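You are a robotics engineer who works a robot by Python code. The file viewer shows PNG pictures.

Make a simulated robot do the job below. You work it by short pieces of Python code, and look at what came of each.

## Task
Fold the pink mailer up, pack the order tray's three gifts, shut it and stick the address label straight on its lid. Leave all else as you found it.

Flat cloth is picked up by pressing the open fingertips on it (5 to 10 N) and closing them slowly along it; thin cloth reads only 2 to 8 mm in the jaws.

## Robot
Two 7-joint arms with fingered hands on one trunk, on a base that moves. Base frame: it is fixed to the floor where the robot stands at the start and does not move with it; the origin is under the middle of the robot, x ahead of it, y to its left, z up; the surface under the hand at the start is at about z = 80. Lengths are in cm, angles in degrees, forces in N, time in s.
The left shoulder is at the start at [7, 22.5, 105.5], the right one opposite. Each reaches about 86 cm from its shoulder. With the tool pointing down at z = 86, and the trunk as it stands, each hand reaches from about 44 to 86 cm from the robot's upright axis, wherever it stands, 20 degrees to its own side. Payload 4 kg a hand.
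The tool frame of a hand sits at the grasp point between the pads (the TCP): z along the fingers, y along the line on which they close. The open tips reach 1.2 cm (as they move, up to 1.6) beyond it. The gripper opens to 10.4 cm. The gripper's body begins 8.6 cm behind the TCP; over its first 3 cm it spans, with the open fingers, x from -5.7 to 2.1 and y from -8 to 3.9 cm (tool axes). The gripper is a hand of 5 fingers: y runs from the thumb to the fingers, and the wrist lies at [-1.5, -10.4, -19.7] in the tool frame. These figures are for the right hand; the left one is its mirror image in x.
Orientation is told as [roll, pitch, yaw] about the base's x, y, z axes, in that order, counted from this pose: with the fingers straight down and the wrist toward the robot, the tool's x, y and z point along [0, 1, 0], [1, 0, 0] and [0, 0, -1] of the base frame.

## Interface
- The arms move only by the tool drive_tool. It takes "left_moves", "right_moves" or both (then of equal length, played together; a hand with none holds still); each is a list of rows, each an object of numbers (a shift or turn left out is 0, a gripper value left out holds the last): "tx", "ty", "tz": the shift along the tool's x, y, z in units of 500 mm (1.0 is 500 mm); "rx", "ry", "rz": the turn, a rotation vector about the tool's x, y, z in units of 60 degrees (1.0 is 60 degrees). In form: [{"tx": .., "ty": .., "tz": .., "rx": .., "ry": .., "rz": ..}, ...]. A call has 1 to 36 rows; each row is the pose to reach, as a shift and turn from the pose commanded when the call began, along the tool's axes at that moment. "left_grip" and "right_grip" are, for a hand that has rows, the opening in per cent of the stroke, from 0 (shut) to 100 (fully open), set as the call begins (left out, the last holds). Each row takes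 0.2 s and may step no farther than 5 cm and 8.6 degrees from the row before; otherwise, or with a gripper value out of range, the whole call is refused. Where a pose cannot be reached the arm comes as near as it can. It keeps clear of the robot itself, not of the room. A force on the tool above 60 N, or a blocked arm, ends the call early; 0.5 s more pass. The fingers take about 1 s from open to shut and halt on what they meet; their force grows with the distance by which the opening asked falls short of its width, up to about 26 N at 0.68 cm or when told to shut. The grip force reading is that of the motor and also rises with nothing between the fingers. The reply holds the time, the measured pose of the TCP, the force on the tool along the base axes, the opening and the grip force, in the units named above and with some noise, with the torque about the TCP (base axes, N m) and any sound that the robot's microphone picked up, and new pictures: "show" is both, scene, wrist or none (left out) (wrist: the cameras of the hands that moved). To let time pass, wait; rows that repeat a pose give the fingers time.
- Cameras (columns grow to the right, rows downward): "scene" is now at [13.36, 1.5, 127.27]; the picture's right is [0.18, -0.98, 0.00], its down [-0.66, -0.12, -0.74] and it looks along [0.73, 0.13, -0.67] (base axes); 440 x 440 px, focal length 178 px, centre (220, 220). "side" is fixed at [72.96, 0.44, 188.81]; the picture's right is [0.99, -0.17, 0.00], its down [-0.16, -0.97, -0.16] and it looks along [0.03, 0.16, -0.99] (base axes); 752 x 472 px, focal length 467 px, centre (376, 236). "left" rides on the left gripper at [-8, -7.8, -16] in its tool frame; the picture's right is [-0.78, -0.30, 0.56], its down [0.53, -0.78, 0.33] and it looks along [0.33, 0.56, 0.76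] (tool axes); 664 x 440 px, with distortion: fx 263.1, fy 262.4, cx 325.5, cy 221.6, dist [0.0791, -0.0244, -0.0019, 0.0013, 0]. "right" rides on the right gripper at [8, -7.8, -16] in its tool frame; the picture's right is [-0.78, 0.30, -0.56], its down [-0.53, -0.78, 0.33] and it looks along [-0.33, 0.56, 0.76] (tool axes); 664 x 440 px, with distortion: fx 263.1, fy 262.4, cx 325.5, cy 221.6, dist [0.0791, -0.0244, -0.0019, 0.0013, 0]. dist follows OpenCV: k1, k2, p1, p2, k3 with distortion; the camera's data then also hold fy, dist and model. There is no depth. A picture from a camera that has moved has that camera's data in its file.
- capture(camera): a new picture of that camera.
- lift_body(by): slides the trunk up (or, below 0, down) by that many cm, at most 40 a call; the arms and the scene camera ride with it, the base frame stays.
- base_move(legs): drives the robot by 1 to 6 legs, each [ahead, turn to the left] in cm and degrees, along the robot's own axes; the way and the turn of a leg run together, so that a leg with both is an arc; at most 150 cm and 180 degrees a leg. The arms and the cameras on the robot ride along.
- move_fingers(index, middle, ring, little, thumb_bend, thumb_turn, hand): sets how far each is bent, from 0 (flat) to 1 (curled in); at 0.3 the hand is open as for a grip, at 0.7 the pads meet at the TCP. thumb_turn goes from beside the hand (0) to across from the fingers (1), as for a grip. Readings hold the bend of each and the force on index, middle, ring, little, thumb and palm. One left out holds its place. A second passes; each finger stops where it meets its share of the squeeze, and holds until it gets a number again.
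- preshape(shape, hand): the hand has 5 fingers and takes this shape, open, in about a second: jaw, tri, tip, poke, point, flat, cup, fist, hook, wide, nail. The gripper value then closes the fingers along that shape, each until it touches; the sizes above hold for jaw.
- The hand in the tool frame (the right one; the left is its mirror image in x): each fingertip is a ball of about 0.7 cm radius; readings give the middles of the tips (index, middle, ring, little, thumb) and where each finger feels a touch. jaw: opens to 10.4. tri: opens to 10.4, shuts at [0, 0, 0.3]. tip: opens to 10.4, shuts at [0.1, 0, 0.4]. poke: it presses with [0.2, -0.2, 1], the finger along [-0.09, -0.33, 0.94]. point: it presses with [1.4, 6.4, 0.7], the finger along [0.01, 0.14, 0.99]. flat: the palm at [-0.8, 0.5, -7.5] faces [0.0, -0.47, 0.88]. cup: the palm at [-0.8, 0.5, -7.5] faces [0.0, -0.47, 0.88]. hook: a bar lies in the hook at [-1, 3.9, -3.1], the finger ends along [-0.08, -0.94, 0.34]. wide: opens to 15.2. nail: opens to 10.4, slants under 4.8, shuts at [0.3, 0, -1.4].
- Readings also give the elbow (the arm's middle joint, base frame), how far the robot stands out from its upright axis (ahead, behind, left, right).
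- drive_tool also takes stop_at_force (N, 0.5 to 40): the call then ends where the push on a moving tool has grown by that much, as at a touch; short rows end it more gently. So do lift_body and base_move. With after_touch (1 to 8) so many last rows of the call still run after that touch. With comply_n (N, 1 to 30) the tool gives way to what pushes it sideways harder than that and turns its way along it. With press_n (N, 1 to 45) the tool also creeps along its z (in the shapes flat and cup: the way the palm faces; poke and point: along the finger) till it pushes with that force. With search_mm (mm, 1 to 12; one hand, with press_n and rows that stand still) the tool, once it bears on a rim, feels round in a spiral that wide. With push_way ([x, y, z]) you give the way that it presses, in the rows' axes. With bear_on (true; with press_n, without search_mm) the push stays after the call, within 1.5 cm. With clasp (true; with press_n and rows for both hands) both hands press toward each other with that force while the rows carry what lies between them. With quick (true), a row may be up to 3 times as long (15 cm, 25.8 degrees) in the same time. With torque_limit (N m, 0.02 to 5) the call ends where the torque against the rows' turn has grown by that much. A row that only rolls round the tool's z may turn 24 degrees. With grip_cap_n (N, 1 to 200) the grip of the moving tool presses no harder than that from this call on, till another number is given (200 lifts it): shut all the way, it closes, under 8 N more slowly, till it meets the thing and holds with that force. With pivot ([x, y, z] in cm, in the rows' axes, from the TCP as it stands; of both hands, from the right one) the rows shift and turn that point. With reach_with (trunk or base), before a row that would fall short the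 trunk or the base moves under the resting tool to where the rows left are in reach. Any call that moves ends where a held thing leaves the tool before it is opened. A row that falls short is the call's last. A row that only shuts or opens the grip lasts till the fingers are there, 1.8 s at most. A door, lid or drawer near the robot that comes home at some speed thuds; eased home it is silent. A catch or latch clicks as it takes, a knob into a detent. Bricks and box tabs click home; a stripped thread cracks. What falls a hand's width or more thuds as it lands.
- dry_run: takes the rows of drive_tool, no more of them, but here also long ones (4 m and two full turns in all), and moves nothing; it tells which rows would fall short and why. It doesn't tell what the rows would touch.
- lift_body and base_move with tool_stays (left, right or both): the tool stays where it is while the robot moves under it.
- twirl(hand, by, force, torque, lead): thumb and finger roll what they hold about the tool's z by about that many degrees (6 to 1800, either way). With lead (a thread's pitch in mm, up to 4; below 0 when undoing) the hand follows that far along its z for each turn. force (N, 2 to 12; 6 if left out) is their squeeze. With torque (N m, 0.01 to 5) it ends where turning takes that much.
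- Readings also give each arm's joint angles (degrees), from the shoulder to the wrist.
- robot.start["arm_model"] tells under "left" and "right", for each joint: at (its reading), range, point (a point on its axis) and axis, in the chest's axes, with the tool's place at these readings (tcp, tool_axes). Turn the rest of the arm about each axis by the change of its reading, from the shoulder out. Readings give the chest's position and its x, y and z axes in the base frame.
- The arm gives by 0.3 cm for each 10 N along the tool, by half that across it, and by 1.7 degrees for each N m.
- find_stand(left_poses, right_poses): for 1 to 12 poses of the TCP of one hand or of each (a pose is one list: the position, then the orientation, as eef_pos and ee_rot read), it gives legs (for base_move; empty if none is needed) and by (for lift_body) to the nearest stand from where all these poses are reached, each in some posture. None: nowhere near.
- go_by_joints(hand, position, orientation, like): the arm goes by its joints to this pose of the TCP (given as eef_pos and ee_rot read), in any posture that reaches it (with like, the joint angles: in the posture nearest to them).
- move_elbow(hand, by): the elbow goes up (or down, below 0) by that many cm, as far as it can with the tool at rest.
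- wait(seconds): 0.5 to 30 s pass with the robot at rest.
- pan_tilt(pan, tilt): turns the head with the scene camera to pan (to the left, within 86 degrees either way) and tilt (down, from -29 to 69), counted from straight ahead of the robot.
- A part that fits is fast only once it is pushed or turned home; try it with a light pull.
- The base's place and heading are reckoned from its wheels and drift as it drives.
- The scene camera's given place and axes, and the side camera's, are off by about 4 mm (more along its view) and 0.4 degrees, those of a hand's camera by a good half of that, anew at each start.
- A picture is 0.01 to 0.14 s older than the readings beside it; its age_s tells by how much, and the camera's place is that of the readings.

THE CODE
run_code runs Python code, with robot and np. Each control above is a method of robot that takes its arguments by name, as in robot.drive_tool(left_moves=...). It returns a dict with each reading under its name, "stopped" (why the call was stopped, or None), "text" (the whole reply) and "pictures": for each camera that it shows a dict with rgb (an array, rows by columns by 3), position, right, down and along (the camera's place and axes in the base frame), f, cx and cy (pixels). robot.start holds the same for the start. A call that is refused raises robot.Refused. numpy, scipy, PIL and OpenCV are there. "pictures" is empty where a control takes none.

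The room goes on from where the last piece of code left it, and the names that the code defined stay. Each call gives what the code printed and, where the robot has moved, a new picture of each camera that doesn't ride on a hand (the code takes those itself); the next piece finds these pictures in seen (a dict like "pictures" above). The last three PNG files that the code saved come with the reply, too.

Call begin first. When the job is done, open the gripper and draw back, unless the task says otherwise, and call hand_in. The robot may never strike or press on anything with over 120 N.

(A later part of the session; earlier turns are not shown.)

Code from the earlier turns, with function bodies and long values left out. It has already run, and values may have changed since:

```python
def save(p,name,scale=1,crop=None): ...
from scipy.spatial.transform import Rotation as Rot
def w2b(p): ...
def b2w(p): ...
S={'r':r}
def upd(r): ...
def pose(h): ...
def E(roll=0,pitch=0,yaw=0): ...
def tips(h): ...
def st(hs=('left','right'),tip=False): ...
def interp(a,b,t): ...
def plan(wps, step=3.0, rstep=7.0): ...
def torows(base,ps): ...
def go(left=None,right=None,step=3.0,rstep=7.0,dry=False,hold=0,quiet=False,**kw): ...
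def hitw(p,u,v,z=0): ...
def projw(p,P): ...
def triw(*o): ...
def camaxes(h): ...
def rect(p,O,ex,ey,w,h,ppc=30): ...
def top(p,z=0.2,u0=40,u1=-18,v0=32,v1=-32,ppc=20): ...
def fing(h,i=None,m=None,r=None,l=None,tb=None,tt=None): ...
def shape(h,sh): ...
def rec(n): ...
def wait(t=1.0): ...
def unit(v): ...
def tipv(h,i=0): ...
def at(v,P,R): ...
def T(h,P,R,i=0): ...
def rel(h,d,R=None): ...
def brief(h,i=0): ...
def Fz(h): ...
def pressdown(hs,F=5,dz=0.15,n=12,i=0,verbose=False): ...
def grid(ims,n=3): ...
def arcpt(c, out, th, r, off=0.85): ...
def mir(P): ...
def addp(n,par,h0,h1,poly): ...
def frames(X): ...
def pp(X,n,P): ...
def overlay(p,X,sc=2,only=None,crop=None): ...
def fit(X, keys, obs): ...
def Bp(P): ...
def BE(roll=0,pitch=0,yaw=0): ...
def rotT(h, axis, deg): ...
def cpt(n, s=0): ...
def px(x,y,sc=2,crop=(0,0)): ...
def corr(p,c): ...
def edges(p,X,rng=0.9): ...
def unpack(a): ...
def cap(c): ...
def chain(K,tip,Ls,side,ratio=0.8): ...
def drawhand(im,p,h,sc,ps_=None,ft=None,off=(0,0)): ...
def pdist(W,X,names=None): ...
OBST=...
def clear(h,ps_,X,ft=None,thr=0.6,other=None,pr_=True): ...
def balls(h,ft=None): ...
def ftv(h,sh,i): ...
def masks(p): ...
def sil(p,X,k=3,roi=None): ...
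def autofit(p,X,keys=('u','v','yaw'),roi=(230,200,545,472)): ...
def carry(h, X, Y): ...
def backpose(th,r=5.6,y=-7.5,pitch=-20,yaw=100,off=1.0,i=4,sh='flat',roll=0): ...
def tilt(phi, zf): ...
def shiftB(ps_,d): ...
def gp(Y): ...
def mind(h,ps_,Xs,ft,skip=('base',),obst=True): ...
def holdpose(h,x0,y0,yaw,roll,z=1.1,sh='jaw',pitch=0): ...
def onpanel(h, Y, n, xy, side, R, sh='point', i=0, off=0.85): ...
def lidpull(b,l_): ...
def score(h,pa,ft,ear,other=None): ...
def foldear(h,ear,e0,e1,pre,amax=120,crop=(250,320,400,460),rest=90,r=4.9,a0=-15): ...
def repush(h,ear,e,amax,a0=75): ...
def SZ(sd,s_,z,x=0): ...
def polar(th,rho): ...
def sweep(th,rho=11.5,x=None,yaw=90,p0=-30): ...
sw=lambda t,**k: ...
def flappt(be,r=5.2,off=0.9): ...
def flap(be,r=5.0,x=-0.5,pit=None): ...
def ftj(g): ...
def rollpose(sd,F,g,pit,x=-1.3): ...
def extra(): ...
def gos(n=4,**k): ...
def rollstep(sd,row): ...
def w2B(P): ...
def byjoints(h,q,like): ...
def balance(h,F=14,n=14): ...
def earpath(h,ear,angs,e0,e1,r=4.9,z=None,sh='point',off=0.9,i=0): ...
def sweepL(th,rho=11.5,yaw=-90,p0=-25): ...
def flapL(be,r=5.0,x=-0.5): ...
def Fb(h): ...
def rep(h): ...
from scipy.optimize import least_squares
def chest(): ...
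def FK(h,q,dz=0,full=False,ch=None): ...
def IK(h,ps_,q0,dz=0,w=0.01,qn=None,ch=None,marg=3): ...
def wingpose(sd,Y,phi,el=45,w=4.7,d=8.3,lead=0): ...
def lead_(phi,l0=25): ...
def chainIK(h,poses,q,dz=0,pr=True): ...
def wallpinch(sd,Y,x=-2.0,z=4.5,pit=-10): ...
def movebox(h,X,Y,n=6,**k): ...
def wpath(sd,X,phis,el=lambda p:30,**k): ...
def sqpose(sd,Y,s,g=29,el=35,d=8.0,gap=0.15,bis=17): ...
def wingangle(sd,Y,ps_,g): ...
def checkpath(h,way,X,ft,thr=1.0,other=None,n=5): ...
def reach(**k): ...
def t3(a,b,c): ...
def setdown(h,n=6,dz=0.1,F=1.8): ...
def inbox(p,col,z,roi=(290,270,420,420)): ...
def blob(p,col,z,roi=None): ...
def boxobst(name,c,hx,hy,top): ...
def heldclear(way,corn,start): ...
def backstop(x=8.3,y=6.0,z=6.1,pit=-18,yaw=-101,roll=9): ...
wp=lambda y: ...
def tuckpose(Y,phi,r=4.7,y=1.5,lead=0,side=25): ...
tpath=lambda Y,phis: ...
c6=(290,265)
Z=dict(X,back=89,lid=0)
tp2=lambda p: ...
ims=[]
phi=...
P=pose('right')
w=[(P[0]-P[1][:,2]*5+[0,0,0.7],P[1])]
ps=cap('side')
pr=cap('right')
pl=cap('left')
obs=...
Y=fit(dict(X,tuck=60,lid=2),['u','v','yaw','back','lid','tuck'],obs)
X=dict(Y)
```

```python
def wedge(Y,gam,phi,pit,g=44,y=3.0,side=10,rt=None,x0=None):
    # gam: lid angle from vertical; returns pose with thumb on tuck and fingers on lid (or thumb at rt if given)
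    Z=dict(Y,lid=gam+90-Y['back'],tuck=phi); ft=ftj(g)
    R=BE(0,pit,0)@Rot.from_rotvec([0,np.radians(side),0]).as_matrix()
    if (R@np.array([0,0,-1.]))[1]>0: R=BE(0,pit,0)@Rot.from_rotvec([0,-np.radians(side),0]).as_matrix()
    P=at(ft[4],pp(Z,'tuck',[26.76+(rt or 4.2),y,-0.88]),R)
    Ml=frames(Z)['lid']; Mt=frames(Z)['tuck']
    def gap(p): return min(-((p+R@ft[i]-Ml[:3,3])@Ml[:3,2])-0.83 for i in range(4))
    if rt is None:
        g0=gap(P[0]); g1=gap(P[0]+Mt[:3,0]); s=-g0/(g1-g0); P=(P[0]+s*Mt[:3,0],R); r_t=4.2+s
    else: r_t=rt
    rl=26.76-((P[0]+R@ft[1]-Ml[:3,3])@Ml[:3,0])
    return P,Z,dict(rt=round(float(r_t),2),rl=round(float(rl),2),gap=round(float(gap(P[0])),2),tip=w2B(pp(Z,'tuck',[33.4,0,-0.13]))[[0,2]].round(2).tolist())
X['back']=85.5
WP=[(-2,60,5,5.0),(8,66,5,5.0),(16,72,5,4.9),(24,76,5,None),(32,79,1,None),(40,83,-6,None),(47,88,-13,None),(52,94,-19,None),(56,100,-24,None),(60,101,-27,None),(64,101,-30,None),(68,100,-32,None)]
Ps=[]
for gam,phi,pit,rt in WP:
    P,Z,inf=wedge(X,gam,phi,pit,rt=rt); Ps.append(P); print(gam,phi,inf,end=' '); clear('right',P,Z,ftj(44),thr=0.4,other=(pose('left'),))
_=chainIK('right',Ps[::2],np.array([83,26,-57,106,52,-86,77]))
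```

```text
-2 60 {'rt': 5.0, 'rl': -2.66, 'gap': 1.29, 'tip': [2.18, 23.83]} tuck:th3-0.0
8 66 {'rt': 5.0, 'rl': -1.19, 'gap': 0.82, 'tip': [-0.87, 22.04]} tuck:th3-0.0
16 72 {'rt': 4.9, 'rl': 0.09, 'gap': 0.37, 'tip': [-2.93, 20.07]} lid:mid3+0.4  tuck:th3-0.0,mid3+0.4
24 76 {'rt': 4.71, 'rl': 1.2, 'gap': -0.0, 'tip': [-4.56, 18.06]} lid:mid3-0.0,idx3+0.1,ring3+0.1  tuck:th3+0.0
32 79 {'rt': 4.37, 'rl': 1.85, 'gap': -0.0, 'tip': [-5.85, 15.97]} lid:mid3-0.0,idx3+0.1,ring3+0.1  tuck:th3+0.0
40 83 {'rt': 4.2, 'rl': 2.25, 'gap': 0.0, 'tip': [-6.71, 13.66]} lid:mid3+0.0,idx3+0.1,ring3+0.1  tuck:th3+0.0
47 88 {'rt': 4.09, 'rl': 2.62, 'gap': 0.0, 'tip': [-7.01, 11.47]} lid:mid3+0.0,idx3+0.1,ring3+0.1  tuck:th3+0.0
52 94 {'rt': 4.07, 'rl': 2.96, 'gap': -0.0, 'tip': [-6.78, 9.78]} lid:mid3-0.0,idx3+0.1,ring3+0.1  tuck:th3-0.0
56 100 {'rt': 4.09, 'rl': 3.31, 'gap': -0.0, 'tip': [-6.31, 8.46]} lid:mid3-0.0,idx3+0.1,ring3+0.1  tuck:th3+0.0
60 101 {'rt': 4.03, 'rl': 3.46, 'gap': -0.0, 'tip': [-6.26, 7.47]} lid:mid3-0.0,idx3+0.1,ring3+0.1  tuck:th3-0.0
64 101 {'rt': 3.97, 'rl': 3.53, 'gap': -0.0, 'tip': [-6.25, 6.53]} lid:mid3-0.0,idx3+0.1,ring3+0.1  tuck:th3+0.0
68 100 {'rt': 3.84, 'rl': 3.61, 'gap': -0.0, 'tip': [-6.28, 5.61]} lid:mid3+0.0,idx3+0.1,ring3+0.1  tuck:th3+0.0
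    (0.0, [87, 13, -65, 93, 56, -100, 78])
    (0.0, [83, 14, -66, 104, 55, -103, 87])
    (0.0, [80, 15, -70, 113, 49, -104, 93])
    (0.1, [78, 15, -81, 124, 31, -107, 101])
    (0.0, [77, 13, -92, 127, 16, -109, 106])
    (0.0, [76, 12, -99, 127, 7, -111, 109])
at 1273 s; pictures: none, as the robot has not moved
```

```python
KW=dict(side=16,y=2.5)
Ps=[wedge(X,g_,f_,p_,rt=r_,**KW) for g_,f_,p_,r_ in WP]
for P,Z,inf in Ps[3::2]: print(inf,end=' '); clear('right',P,Z,ftj(44),thr=0.4,other=(pose('left'),))
s0=Ps[0][0]
wr=[(Bp([-3,-1,28]),BE(20,-55,0)),(Bp([2,0,30]),BE(18,-20,0)),(s0[0]+[0,0,3],s0[1])]
b=checkpath('right',wr,X,ftj(44),thr=0.8,other=(pose('left'),))
if not b and reach(right=wr+[p[0] for p in Ps]):
    print(gos(right=wr,right_grip=44,step=2,hold=1)); st('right')
    print(gos(right=s0,step=0.5,hold=1)); rep('right')
    ims=[]
    for k in (1,2,3,4):
        print(WP[k],gos(right=Ps[k][0],step=0.3,rstep=2,hold=1),'L',Fb('left'),end=' '); rep('right')
        if np.linalg.norm(Fb('right'))>10: break
    Z=Ps[k][1]
    save(overlay(cap('side'),Z,4,crop=(280,260,420,440),only=['base','lid','tuck','front']),'o'); save(overlay(cap('left'),Z,1.5),'l'); save(overlay(cap('right'),Z,1.5),'r')
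```

```text
{'rt': 4.66, 'rl': 1.31, 'gap': 0.0, 'tip': [-4.56, 18.06]} lid:mid3+0.0,ring3+0.0,idx3+0.1  tuck:th3+0.0
{'rt': 4.14, 'rl': 2.35, 'gap': 0.0, 'tip': [-6.71, 13.66]} lid:mid3+0.0,ring3+0.0,idx3+0.2  tuck:th3+0.0
{'rt': 4.01, 'rl': 3.04, 'gap': 0.0, 'tip': [-6.78, 9.78]} lid:mid3+0.0,ring3+0.0,idx3+0.2  tuck:th3-0.0
{'rt': 3.97, 'rl': 3.53, 'gap': -0.0, 'tip': [-6.26, 7.47]} lid:mid3-0.0,ring3+0.0,idx3+0.2  tuck:th3+0.0
{'rt': 3.77, 'rl': 3.68, 'gap': 0.0, 'tip': [-6.28, 5.61]} lid:mid3+0.0,ring3+0.0,idx3+0.2  tuck:th3+0.0
path right clear
every row is in reach
right fingertips at the last pose, as now bent (base frame): [[64.8, -0.8, 91.7], [64.4, -2.4, 91.4], [63.8, -4.1, 91.4], [62.8, -5.6, 92.0], [60.1, 0.7, 88.6]]
[]
  > right joints allow a turn about the tool's z of: [100.0, -150.0]
right p [ 1.96  2.2  26.51] e [15.7  5.2 -6.2] F [-0.3 -0.2 -0.3] w 4.54 gf 0.0 ff [0.0, 0.1, 0.0, 0.0, 0.1, 0.1] q [84, 12, -56, 94, 54, -102, 76] elb [-15. -29.  29.]
[]
w 4.57 ff [0.0, 0.0, 0.1, 0.0, 1.0, 0.0] Fb [ 0.8 -0.2  1.5] tcpB [ 7.22  2.34 23.77] tipsB [[10.11, 3.08, 23.26], [10.11, 1.45, 22.86], [4.09, 2.37, 23.69]]
(8, 66, 5, 5.0) [] L [-0.4  0.1 -0.3] w 4.63 ff [0.0, 0.0, 0.0, 0.0, 1.4, 0.0] Fb [1.4 0.2 1.7] tcpB [ 3.97  2.22 22.18] tipsB [[6.86, 2.98, 21.69], [6.87, 1.34, 21.3], [0.84, 2.23, 22.07]]
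(16, 72, 5, 4.9) [] L [-0.  -0.1 -0.1] w 4.57 ff [0.0, 0.1, 0.0, 0.0, 2.0, 0.0] Fb [0.3 0.5 1.4] tcpB [ 1.74  2.51 20.94] tipsB [[4.64, 3.25, 20.44], [4.64, 1.61, 20.04], [-1.39, 2.53, 20.84]]
(24, 76, 5, None) [] L [-0.3  0.3 -0.1] w 4.61 ff [0.1, 0.1, 0.0, 0.1, 2.4, 0.1] Fb [0.1 0.4 2.2] tcpB [ 0.33  2.54 19.1 ] tipsB [[3.23, 3.28, 18.6], [3.22, 1.65, 18.2], [-2.8, 2.56, 19.01]]
(32, 79, 1, None) [] L [-0.4 -0.4  0.2] w 4.67 ff [0.1, 0.8, 0.6, 0.0, 1.9, 0.0] Fb [0.6 0.7 2.9] tcpB [-0.75  2.41 17.85] tipsB [[2.18, 3.13, 17.54], [2.19, 1.5, 17.15], [-3.94, 2.49, 17.64]]
at 1287 s; pictures: scene, side, o.png, l.png, r.png
```

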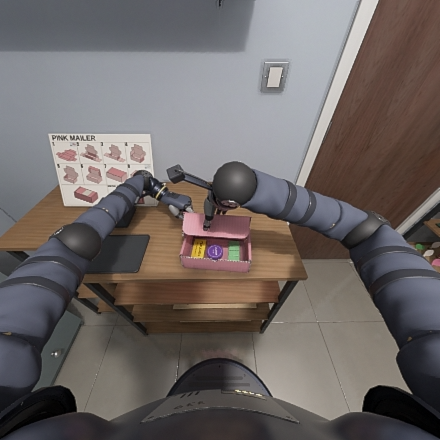

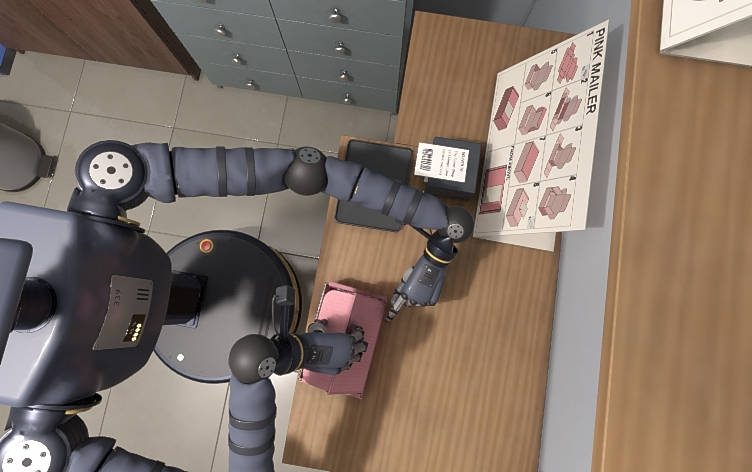

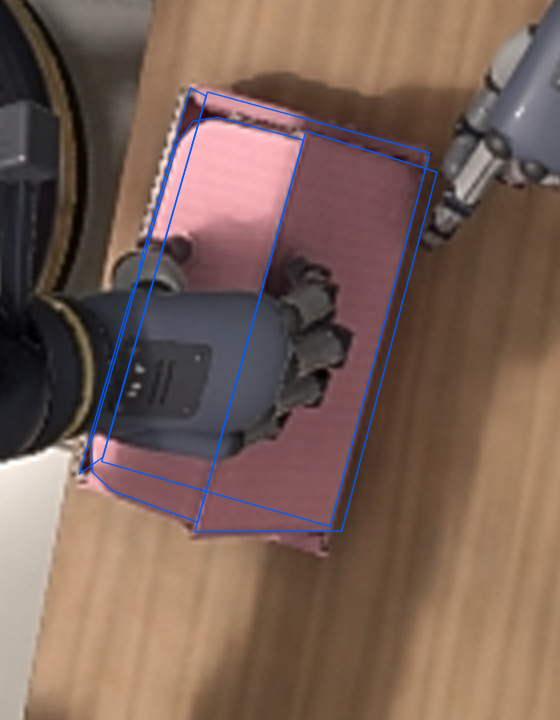

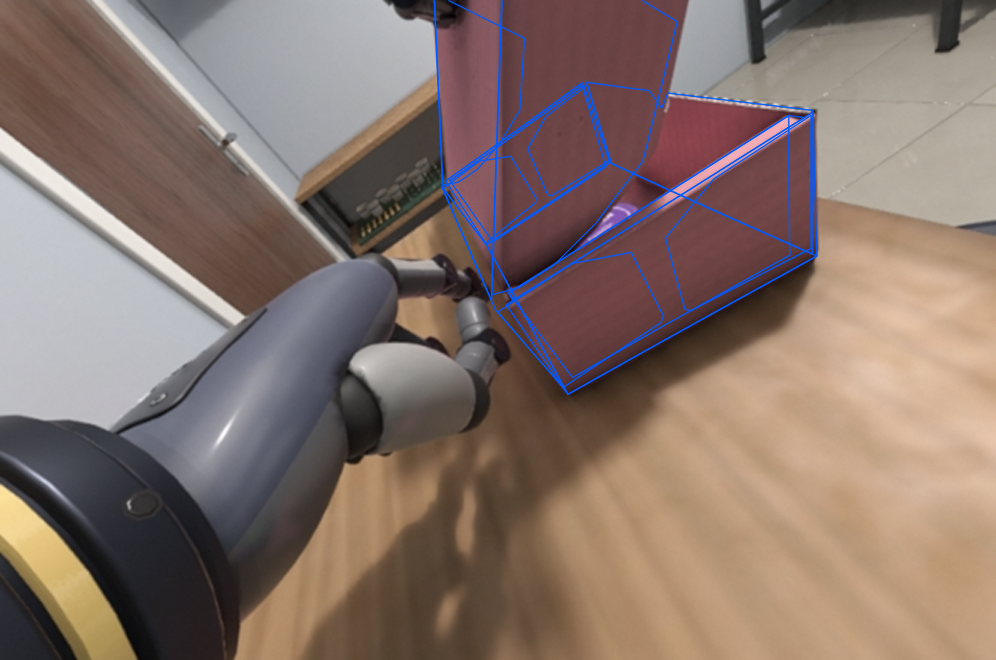

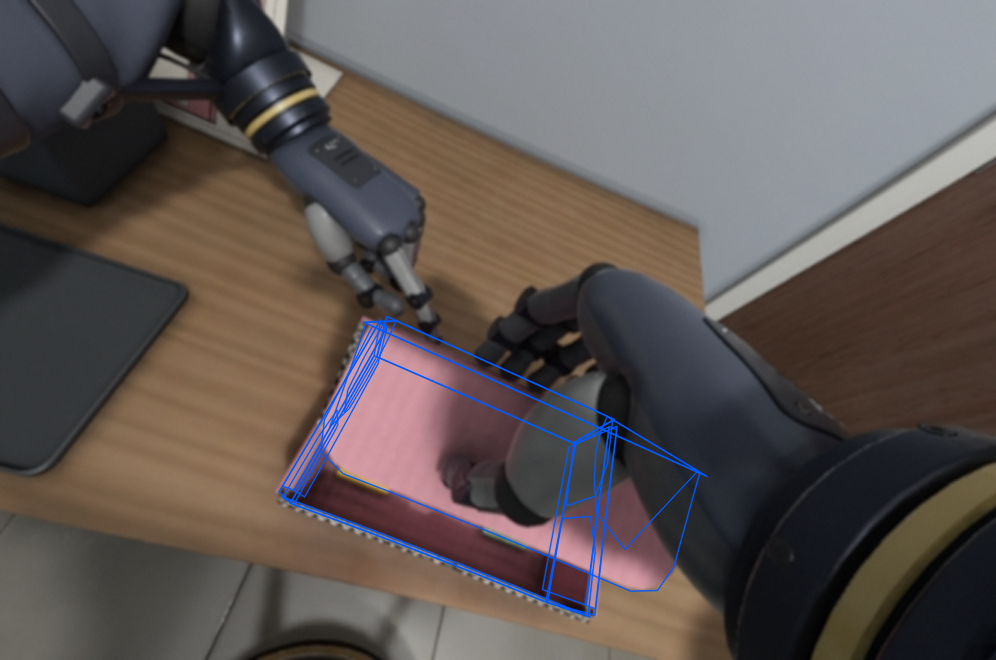

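```python
X['back']=89
for gam,phi,pit in [(38,83,-5),(44,88,-11),(49,93,-17),(53,98,-22)]:
    P,Z,inf=wedge(X,gam,phi,pit,**KW)
    print(gam,phi,inf,gos(right=P,step=0.3,rstep=2,hold=1),'L',Fb('left'),end=' '); rep('right')
    if np.linalg.norm(Fb('right'))>10: break
ps=cap('side'); pl=cap('left'); pr=cap('right')
save(overlay(ps,Z,4,crop=(280,260,420,440),only=['base','lid','tuck','front']),'o'); save(np.vstack([overlay(pl,Z,3,crop=(280,0,600,210),only=[ 'none']),overlay(pl,Z,3,crop=(280,0,600,210),only=['lid','tuck','front','wingL','back'])]),'l'); save(overlay(pr,Z,2,only=['lid','tuck','front']),'r')
```

```text
38 83 {'rt': 4.2, 'rl': 2.26, 'gap': -0.0, 'tip': [-6.91, 14.16]} [] L [-0.5  0.2 -0.1] w 4.38 ff [0.1, 1.2, 0.5, 0.0, 2.2, 0.1] Fb [ 0.6 -0.2  2.9] tcpB [-2.39  2.48 16.51] tipsB [[0.54, 3.24, 16.53], [0.62, 1.6, 16.14], [-5.47, 2.51, 15.97]]
44 88 {'rt': 4.1, 'rl': 2.62, 'gap': 0.0, 'tip': [-7.2, 12.23]} [] L [-0.7 -0.4 -1. ] w 4.56 ff [0.0, 0.4, 0.4, 0.1, 2.8, 0.1] Fb [-1.5 -0.   3.2] tcpB [-2.77  2.32 15.56] tipsB [[0.16, 3.05, 15.88], [0.26, 1.42, 15.49], [-5.77, 2.37, 14.72]]
49 93 {'rt': 4.09, 'rl': 2.89, 'gap': 0.0, 'tip': [-7.15, 10.61]} [] L [-0.6  0.7  0. ] w 4.57 ff [0.0, 1.0, 0.4, 0.0, 2.6, 0.1] Fb [-2.1  0.1  2.1] tcpB [-3.42  2.54 14.2 ] tipsB [[-0.55, 3.28, 14.82], [-0.41, 1.46, 14.43], [-6.32, 2.59, 13.05]]
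53 98 {'rt': 4.11, 'rl': 3.17, 'gap': -0.0, 'tip': [-6.86, 9.31]} [] L [ 0.6 -0.3  0.3] w 4.42 ff [0.0, 0.6, 0.4, 0.0, 2.9, 0.1] Fb [-2.3  2.1  2.8] tcpB [-3.65  2.33 13.24] tipsB [[-0.84, 3.06, 14.1], [-0.57, 1.45, 13.71], [-6.44, 2.38, 11.84]]
at 1293 s; pictures: scene, side, o.png, l.png, r.png
```

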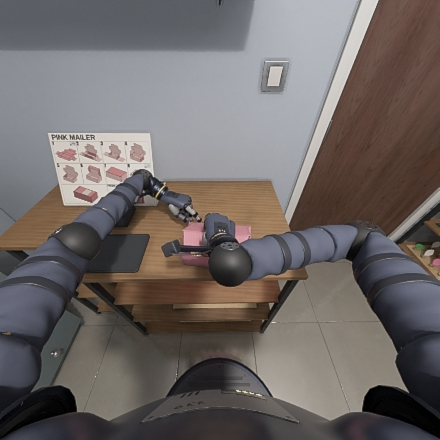

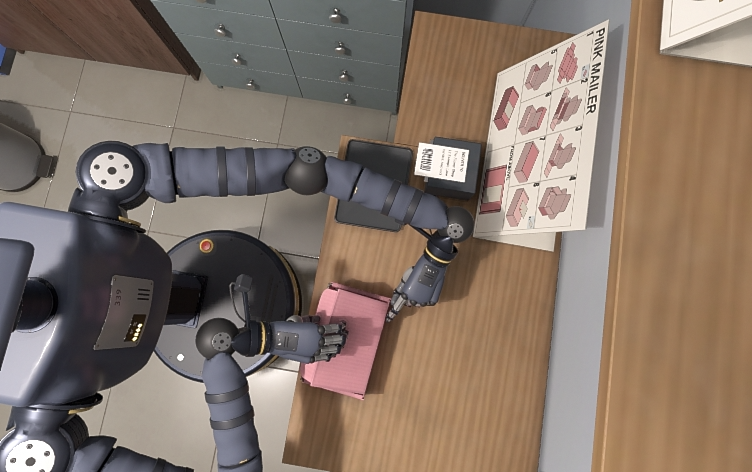

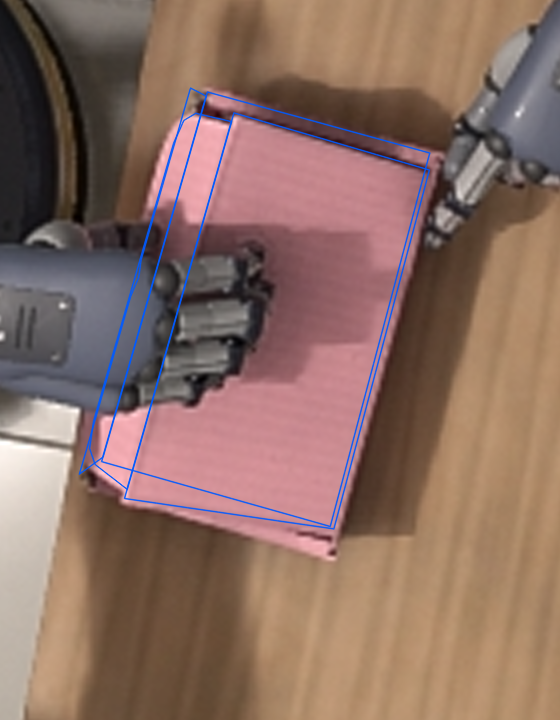

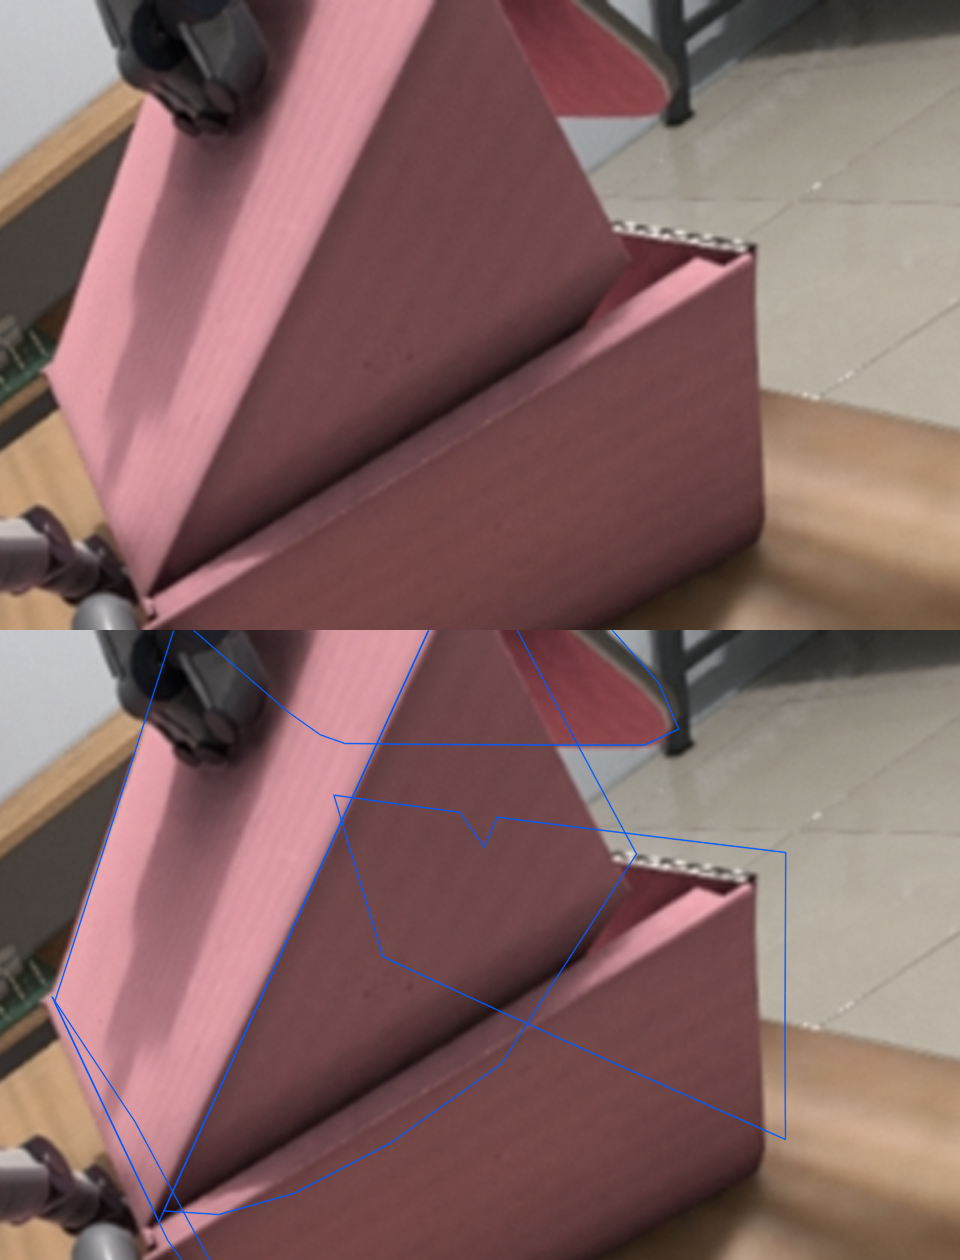

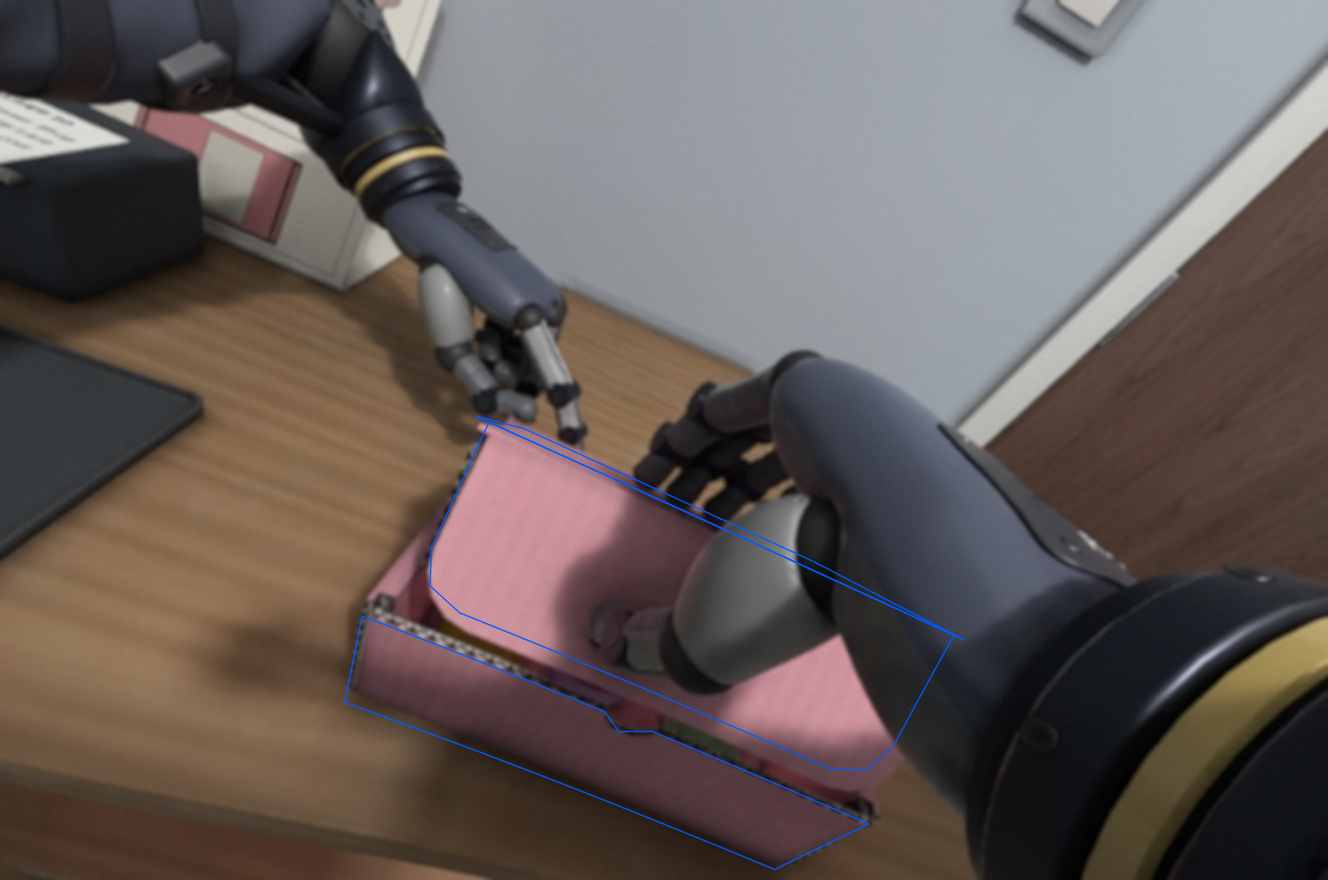

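```python
def fit2(X,keys,pts,lines,prior={}):
    def res(a):
        Y=dict(X);Y.update(zip(keys,a)); o=[]
        for p,n,P,uv in pts: o+=list(projw(p,pp(Y,n,P))[0]-np.array(uv))
        for p,n,P0,P1,uv in lines:
            Q=projw(p,pp(Y,n,np.linspace(P0,P1,60))); k=np.clip(np.argmin(np.linalg.norm(Q-uv,axis=1)),1,58); t=unit(Q[k+1]-Q[k-1]); d=np.array(uv)-Q[k]; o.append(t[0]*d[1]-t[1]*d[0])
        for k,(m,s) in prior.items(): o.append((Y[k]-m)/s)
        return np.array(o)
    o=least_squares(res,[X.get(k,0) for k in keys],diff_step=1e-3); Y=dict(X);Y.update({k:round(float(v),2) for k,v in zip(keys,o.x)})
    print({k:Y[k] for k in keys},'res',o.fun.round(1)); return Y
L=lambda x,y:px(x,y,3,(280,0)); Sd=lambda x,y:px(x,y,4,(280,260))
ft_=((-13.8,10.5,0),(-13.8,-10.5,0))
pts=[(pl,'front',(-13.8,10.6),L(752,247)),(pl,'lid',(13.76,9.6),L(150,598)),(pl,'lid',(13.76,-9.6,-0.13),L(47,372)),(pr,'lid',(26.76,9.6),px(480,426)),
     (ps,'lid',(26.76,9.6),Sd(232,115)),(ps,'lid',(26.76,-9.6),Sd(128,502)),(ps,'back',(13.76,10.7,-0.13),Sd(442,155)),(ps,'back',(13.76,-10.7,-0.13),Sd(335,557))]
lines=[(pl,'front',*ft_,L(615,226)),(pl,'tuck',(33.4,7,0.13),(33.4,-7,0.13),L(560,117)),(pl,'tuck',(33.4,7,0.13),(33.4,-7,0.13),L(630,117)),(pl,'lid',(14,9.65,-0.13),(26,9.65,-0.13),L(432,0))]
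lines+=[(pr,'front',*ft_,px(*q)) for q in [(400,622),(590,694),(690,728),(850,802)]]+[(pr,'tuck',(33.4,7,-0.13),(33.4,-7,-0.13),px(*q)) for q in [(480,643),(700,735),(840,787)]]
Y=fit2(dict(Z,u=Z['u']+0.5),['u','v','yaw','back','lid','tuck'],pts,lines)
def tipgap(Y):
    Mi=np.linalg.inv(frames(Y)['base']); f=lambda P:(Mi[:3,:3]@P+Mi[:3,3])[[0,2]].round(2)
    print('tip outer',f(pp(Y,'tuck',[33.4,0,-0.13])),'wall inner top',f(pp(Y,'front',[-13.8,0,0.13])),'gamma',round(Y['lid']+Y['back']-90,1))
tipgap(Y)
save(overlay(pl,Y,3,crop=(280,0,600,210),only=['lid','tuck','front','wingL','back']),'l'); save(overlay(pr,Y,3,crop=(160,190,480,440),only=['lid','tuck','front']),'r')
```

```text
{'u': -4.69, 'v': 0.19, 'yaw': -6.01, 'back': 91.26, 'lid': 54.02, 'tuck': 91.36} res [ 0.2 -3.  -1.2 -1.6 -0.3  0.8 -0.6  1.2  0.1  0.5 -0.7 -1.5 -0.4  0.2  0.1 -1.5 -2.6 -0.4 -0.3 -0.4  3.8  2.1 -1.5  0.8  1.4  2.  -1.8]
tip outer [-7.87  8.96] wall inner top [-6.79  7.07] gamma 55.3
at 1293 s; pictures: l.png, r.png
```

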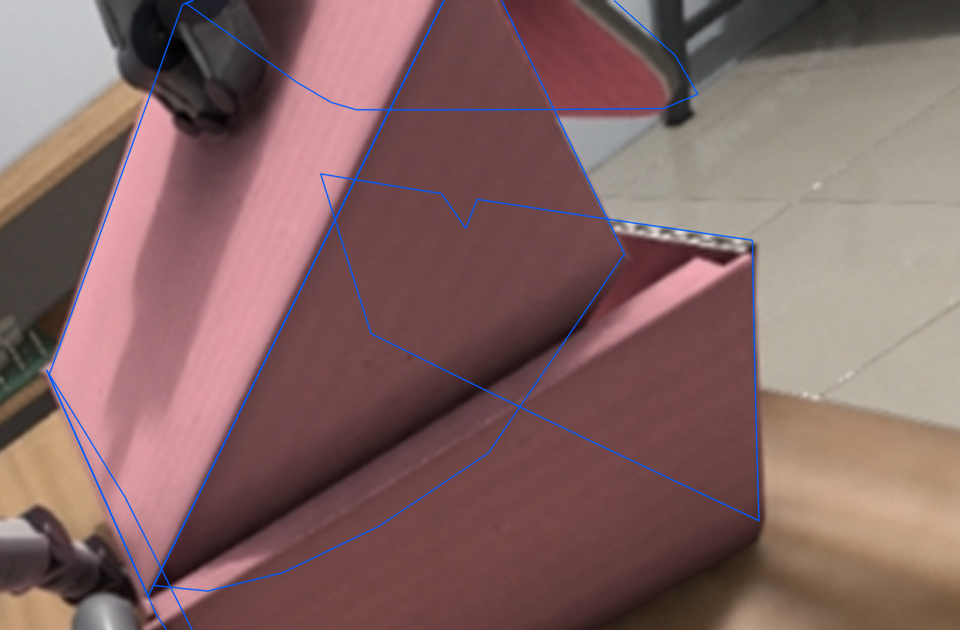

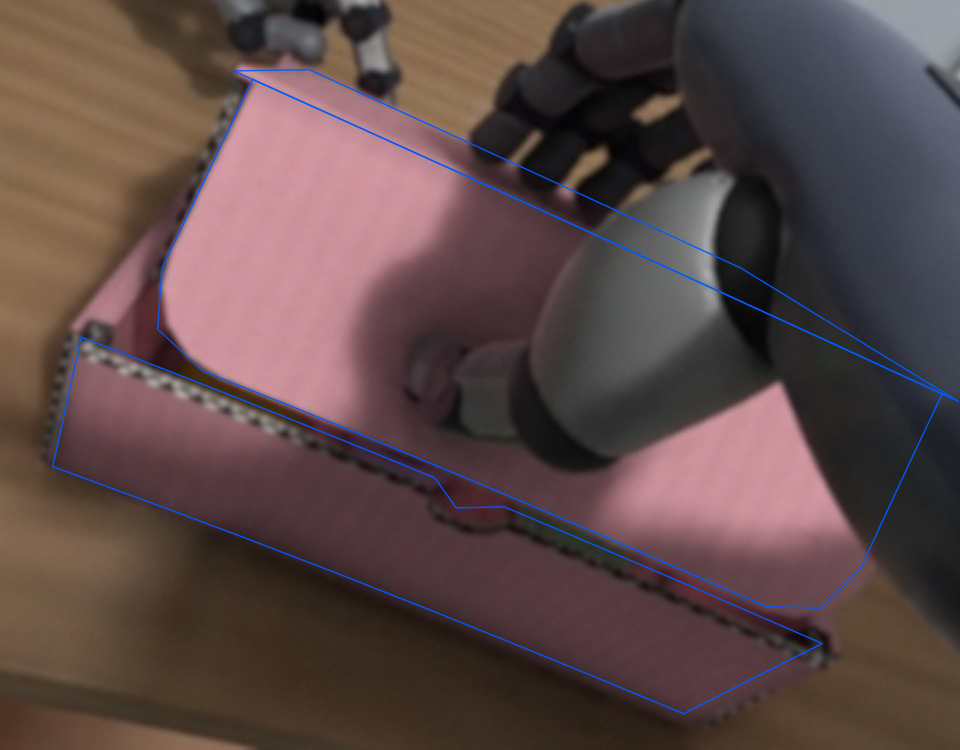

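```python
X=dict(Y); 
def wedge_off(Y,gam,phi,pit):
    Pm,_,inf=wedge(Y,gam,phi,pit,**KW); d=pose('right')[0]-Pm[0]; print('offset',(w2B(Bp([0,0,0])+d)).round(2),inf); return d
dOff=wedge_off(X,55.3,91.4,-22)
for gam,phi,pit in [(54.5,97,-23),(54.5,103.5,-26)]:
    P,Z,inf=wedge(X,gam,phi,pit,**KW)
    print(gam,phi,inf,gos(right=(P[0]+dOff,P[1]),step=0.2,rstep=2,hold=2),'L',Fb('left'),end=' '); rep('right')
ps=cap('side'); pl=cap('left'); pr=cap('right')
save(np.vstack([overlay(pl,Z,3,crop=(280,0,600,210),only=[ 'none']),overlay(pl,Z,3,crop=(280,0,600,210),only=['lid','tuck','front','wingL','back'])]),'l'); save(overlay(pr,Z,3,crop=(160,190,480,440),only=['lid','tuck','front']),'r'); save(overlay(ps,Z,4,crop=(280,260,420,440),only=['base','lid','tuck','front']),'o')
```

```text
offset [ 0.14 -0.01  0.07] {'rt': 4.03, 'rl': 2.89, 'gap': -0.0, 'tip': [-7.86, 9.15]}
54.5 97 {'rt': 4.08, 'rl': 3.14, 'gap': -0.0, 'tip': [-7.29, 9.0]} [] L [ 1.7 -0.   0.3] w 4.53 ff [0.1, 0.2, 0.2, 0.1, 3.1, 0.0] Fb [-1.6  0.7  2.7] tcpB [-3.8   2.49 13.19] tipsB [[-1.0, 3.23, 14.11], [-0.71, 1.61, 13.71], [-6.56, 2.54, 11.74]]
54.5 103.5 {'rt': 4.25, 'rl': 3.38, 'gap': 0.0, 'tip': [-6.61, 8.67]} [] L [ 2.1 -0.2 -0.5] w 4.53 ff [0.0, 0.1, 0.1, 0.0, 3.3, 0.0] Fb [-2.9  0.8  2.1] tcpB [-3.7   2.38 12.91] tipsB [[-0.96, 3.12, 13.97], [-0.67, 1.33, 13.5], [-6.38, 2.42, 11.32]]
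at 1295 s; pictures: scene, side, l.png, r.png, o.png
```

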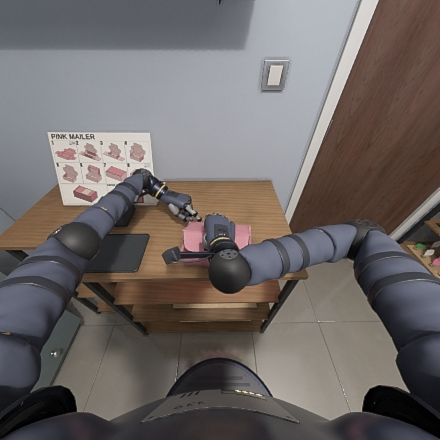

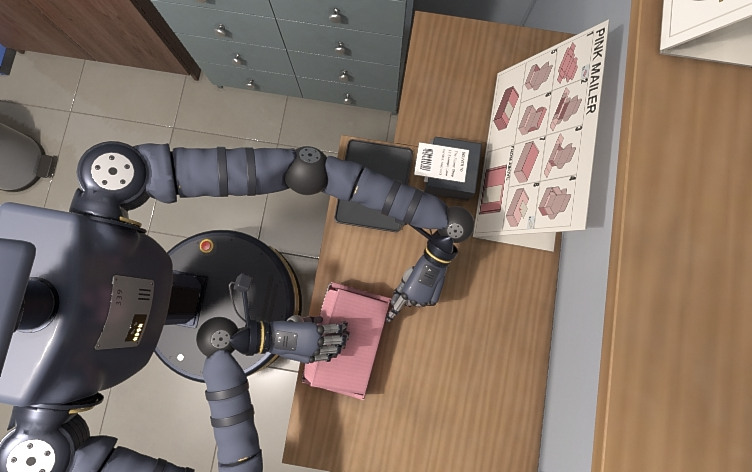

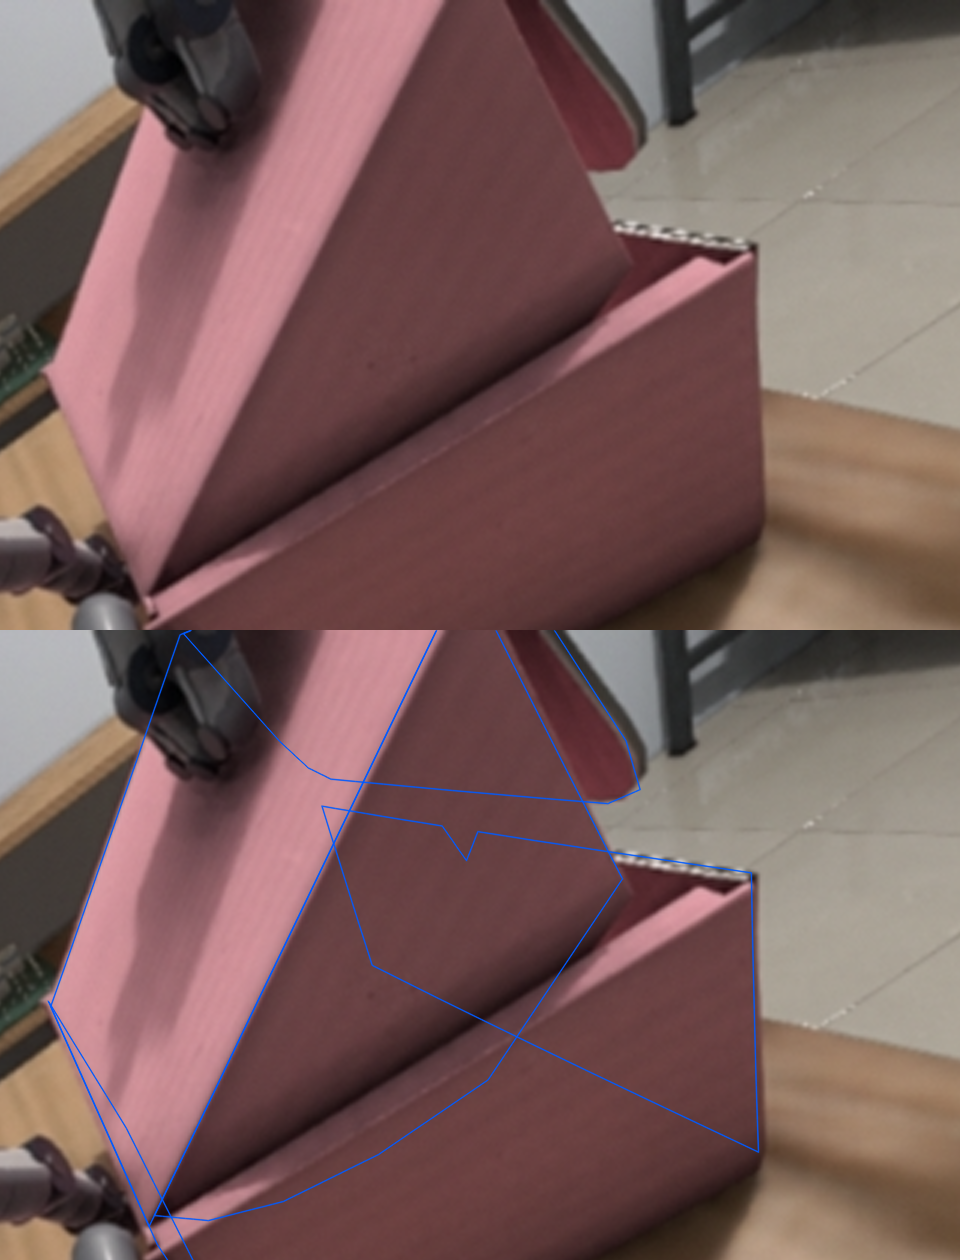

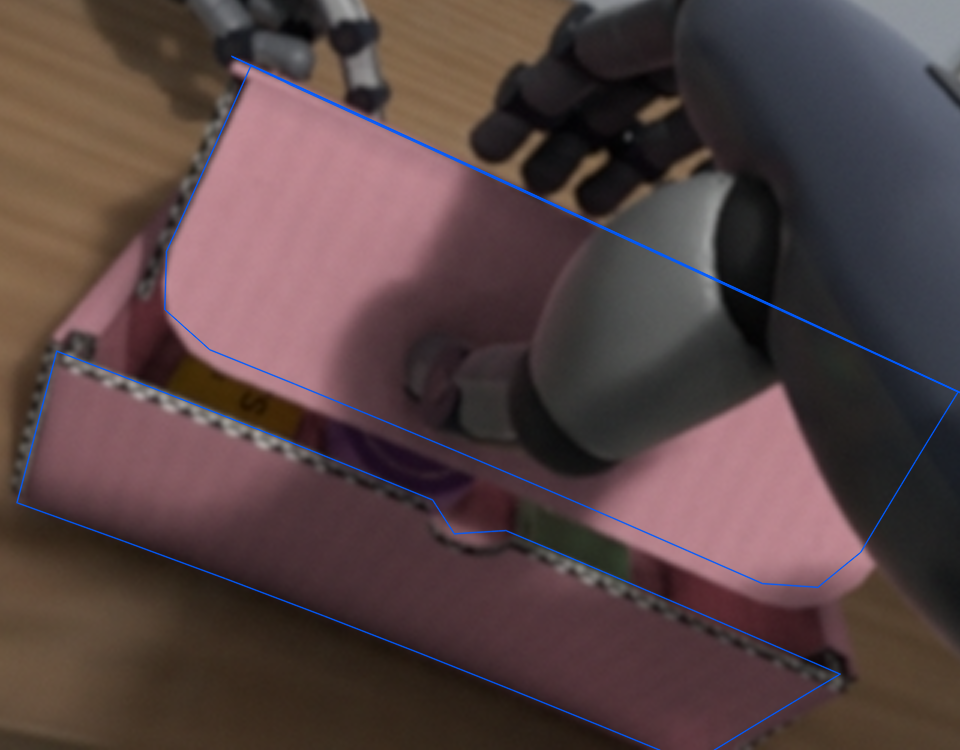

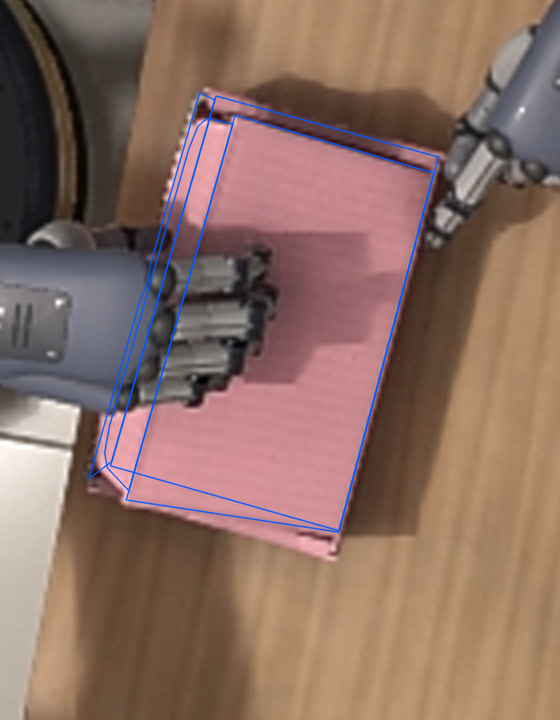

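```python
ims=[]
for gam,phi,pit in [(57,103.5,-28),(59.5,103.5,-30),(62,103,-31),(65,102,-32)]:
    P,Z,inf=wedge(X,gam,phi,pit,**KW)
    print(gam,phi,inf,gos(right=(P[0]+dOff,P[1]),step=0.2,rstep=2,hold=2),'L',Fb('left'),end=' '); rep('right')
    ims.append(overlay(cap('left'),Z,4,crop=(440,10,560,120),only=['none']))
    if sum(S['r']['right_finger forces'][:4])>4: break
save(grid(ims,2),'l'); pr=cap('right'); save(overlay(pr,Z,3,crop=(160,190,480,440),only=['none']),'r')
```

```text
57 103.5 {'rt': 4.22, 'rl': 3.42, 'gap': 0.0, 'tip': [-6.66, 8.09]} [] L [ 2.8 -0.3  0. ] w 4.53 ff [0.0, 0.0, 0.0, 0.0, 2.9, 0.0] Fb [-3.3  1.2  3. ] tcpB [-3.72  2.44 12.19] tipsB [[-1.01, 3.16, 13.35], [-0.73, 1.37, 12.89], [-6.34, 2.52, 10.5]]
59.5 103.5 {'rt': 4.19, 'rl': 3.46, 'gap': 0.0, 'tip': [-6.69, 7.51]} [] L [ 2.1 -0.2 -0.5] w 4.53 ff [0.0, 0.1, 0.0, 0.0, 2.1, 0.1] Fb [-2.4  0.1  1.5] tcpB [-4.02  2.38 12.02] tipsB [[-1.36, 3.14, 13.26], [-1.03, 1.36, 12.81], [-6.6, 2.41, 10.25]]
62 103 {'rt': 4.1, 'rl': 3.53, 'gap': -0.0, 'tip': [-6.75, 6.95]} [] L [1.4 0.1 0.5] w 4.53 ff [0.0, 0.4, 0.2, 0.0, 2.0, 0.0] Fb [-1.7 -1.3  2.1] tcpB [-4.23  2.41 11.46] tipsB [[-1.6, 3.14, 12.76], [-1.33, 1.41, 12.43], [-6.76, 2.46, 9.64]]
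65 102 {'rt': 3.97, 'rl': 3.61, 'gap': -0.0, 'tip': [-6.83, 6.28]} [] L [2.3 0.2 0.6] w 4.63 ff [0.3, 2.8, 1.4, 0.1, 4.3, 0.1] Fb [-1.7 -0.4  7.5] tcpB [-4.4   2.45 11.38] tipsB [[-1.74, 3.08, 12.79], [-1.43, 1.52, 12.53], [-6.89, 2.5, 9.5]]
at 1301 s; pictures: scene, side, l.png, r.png
```

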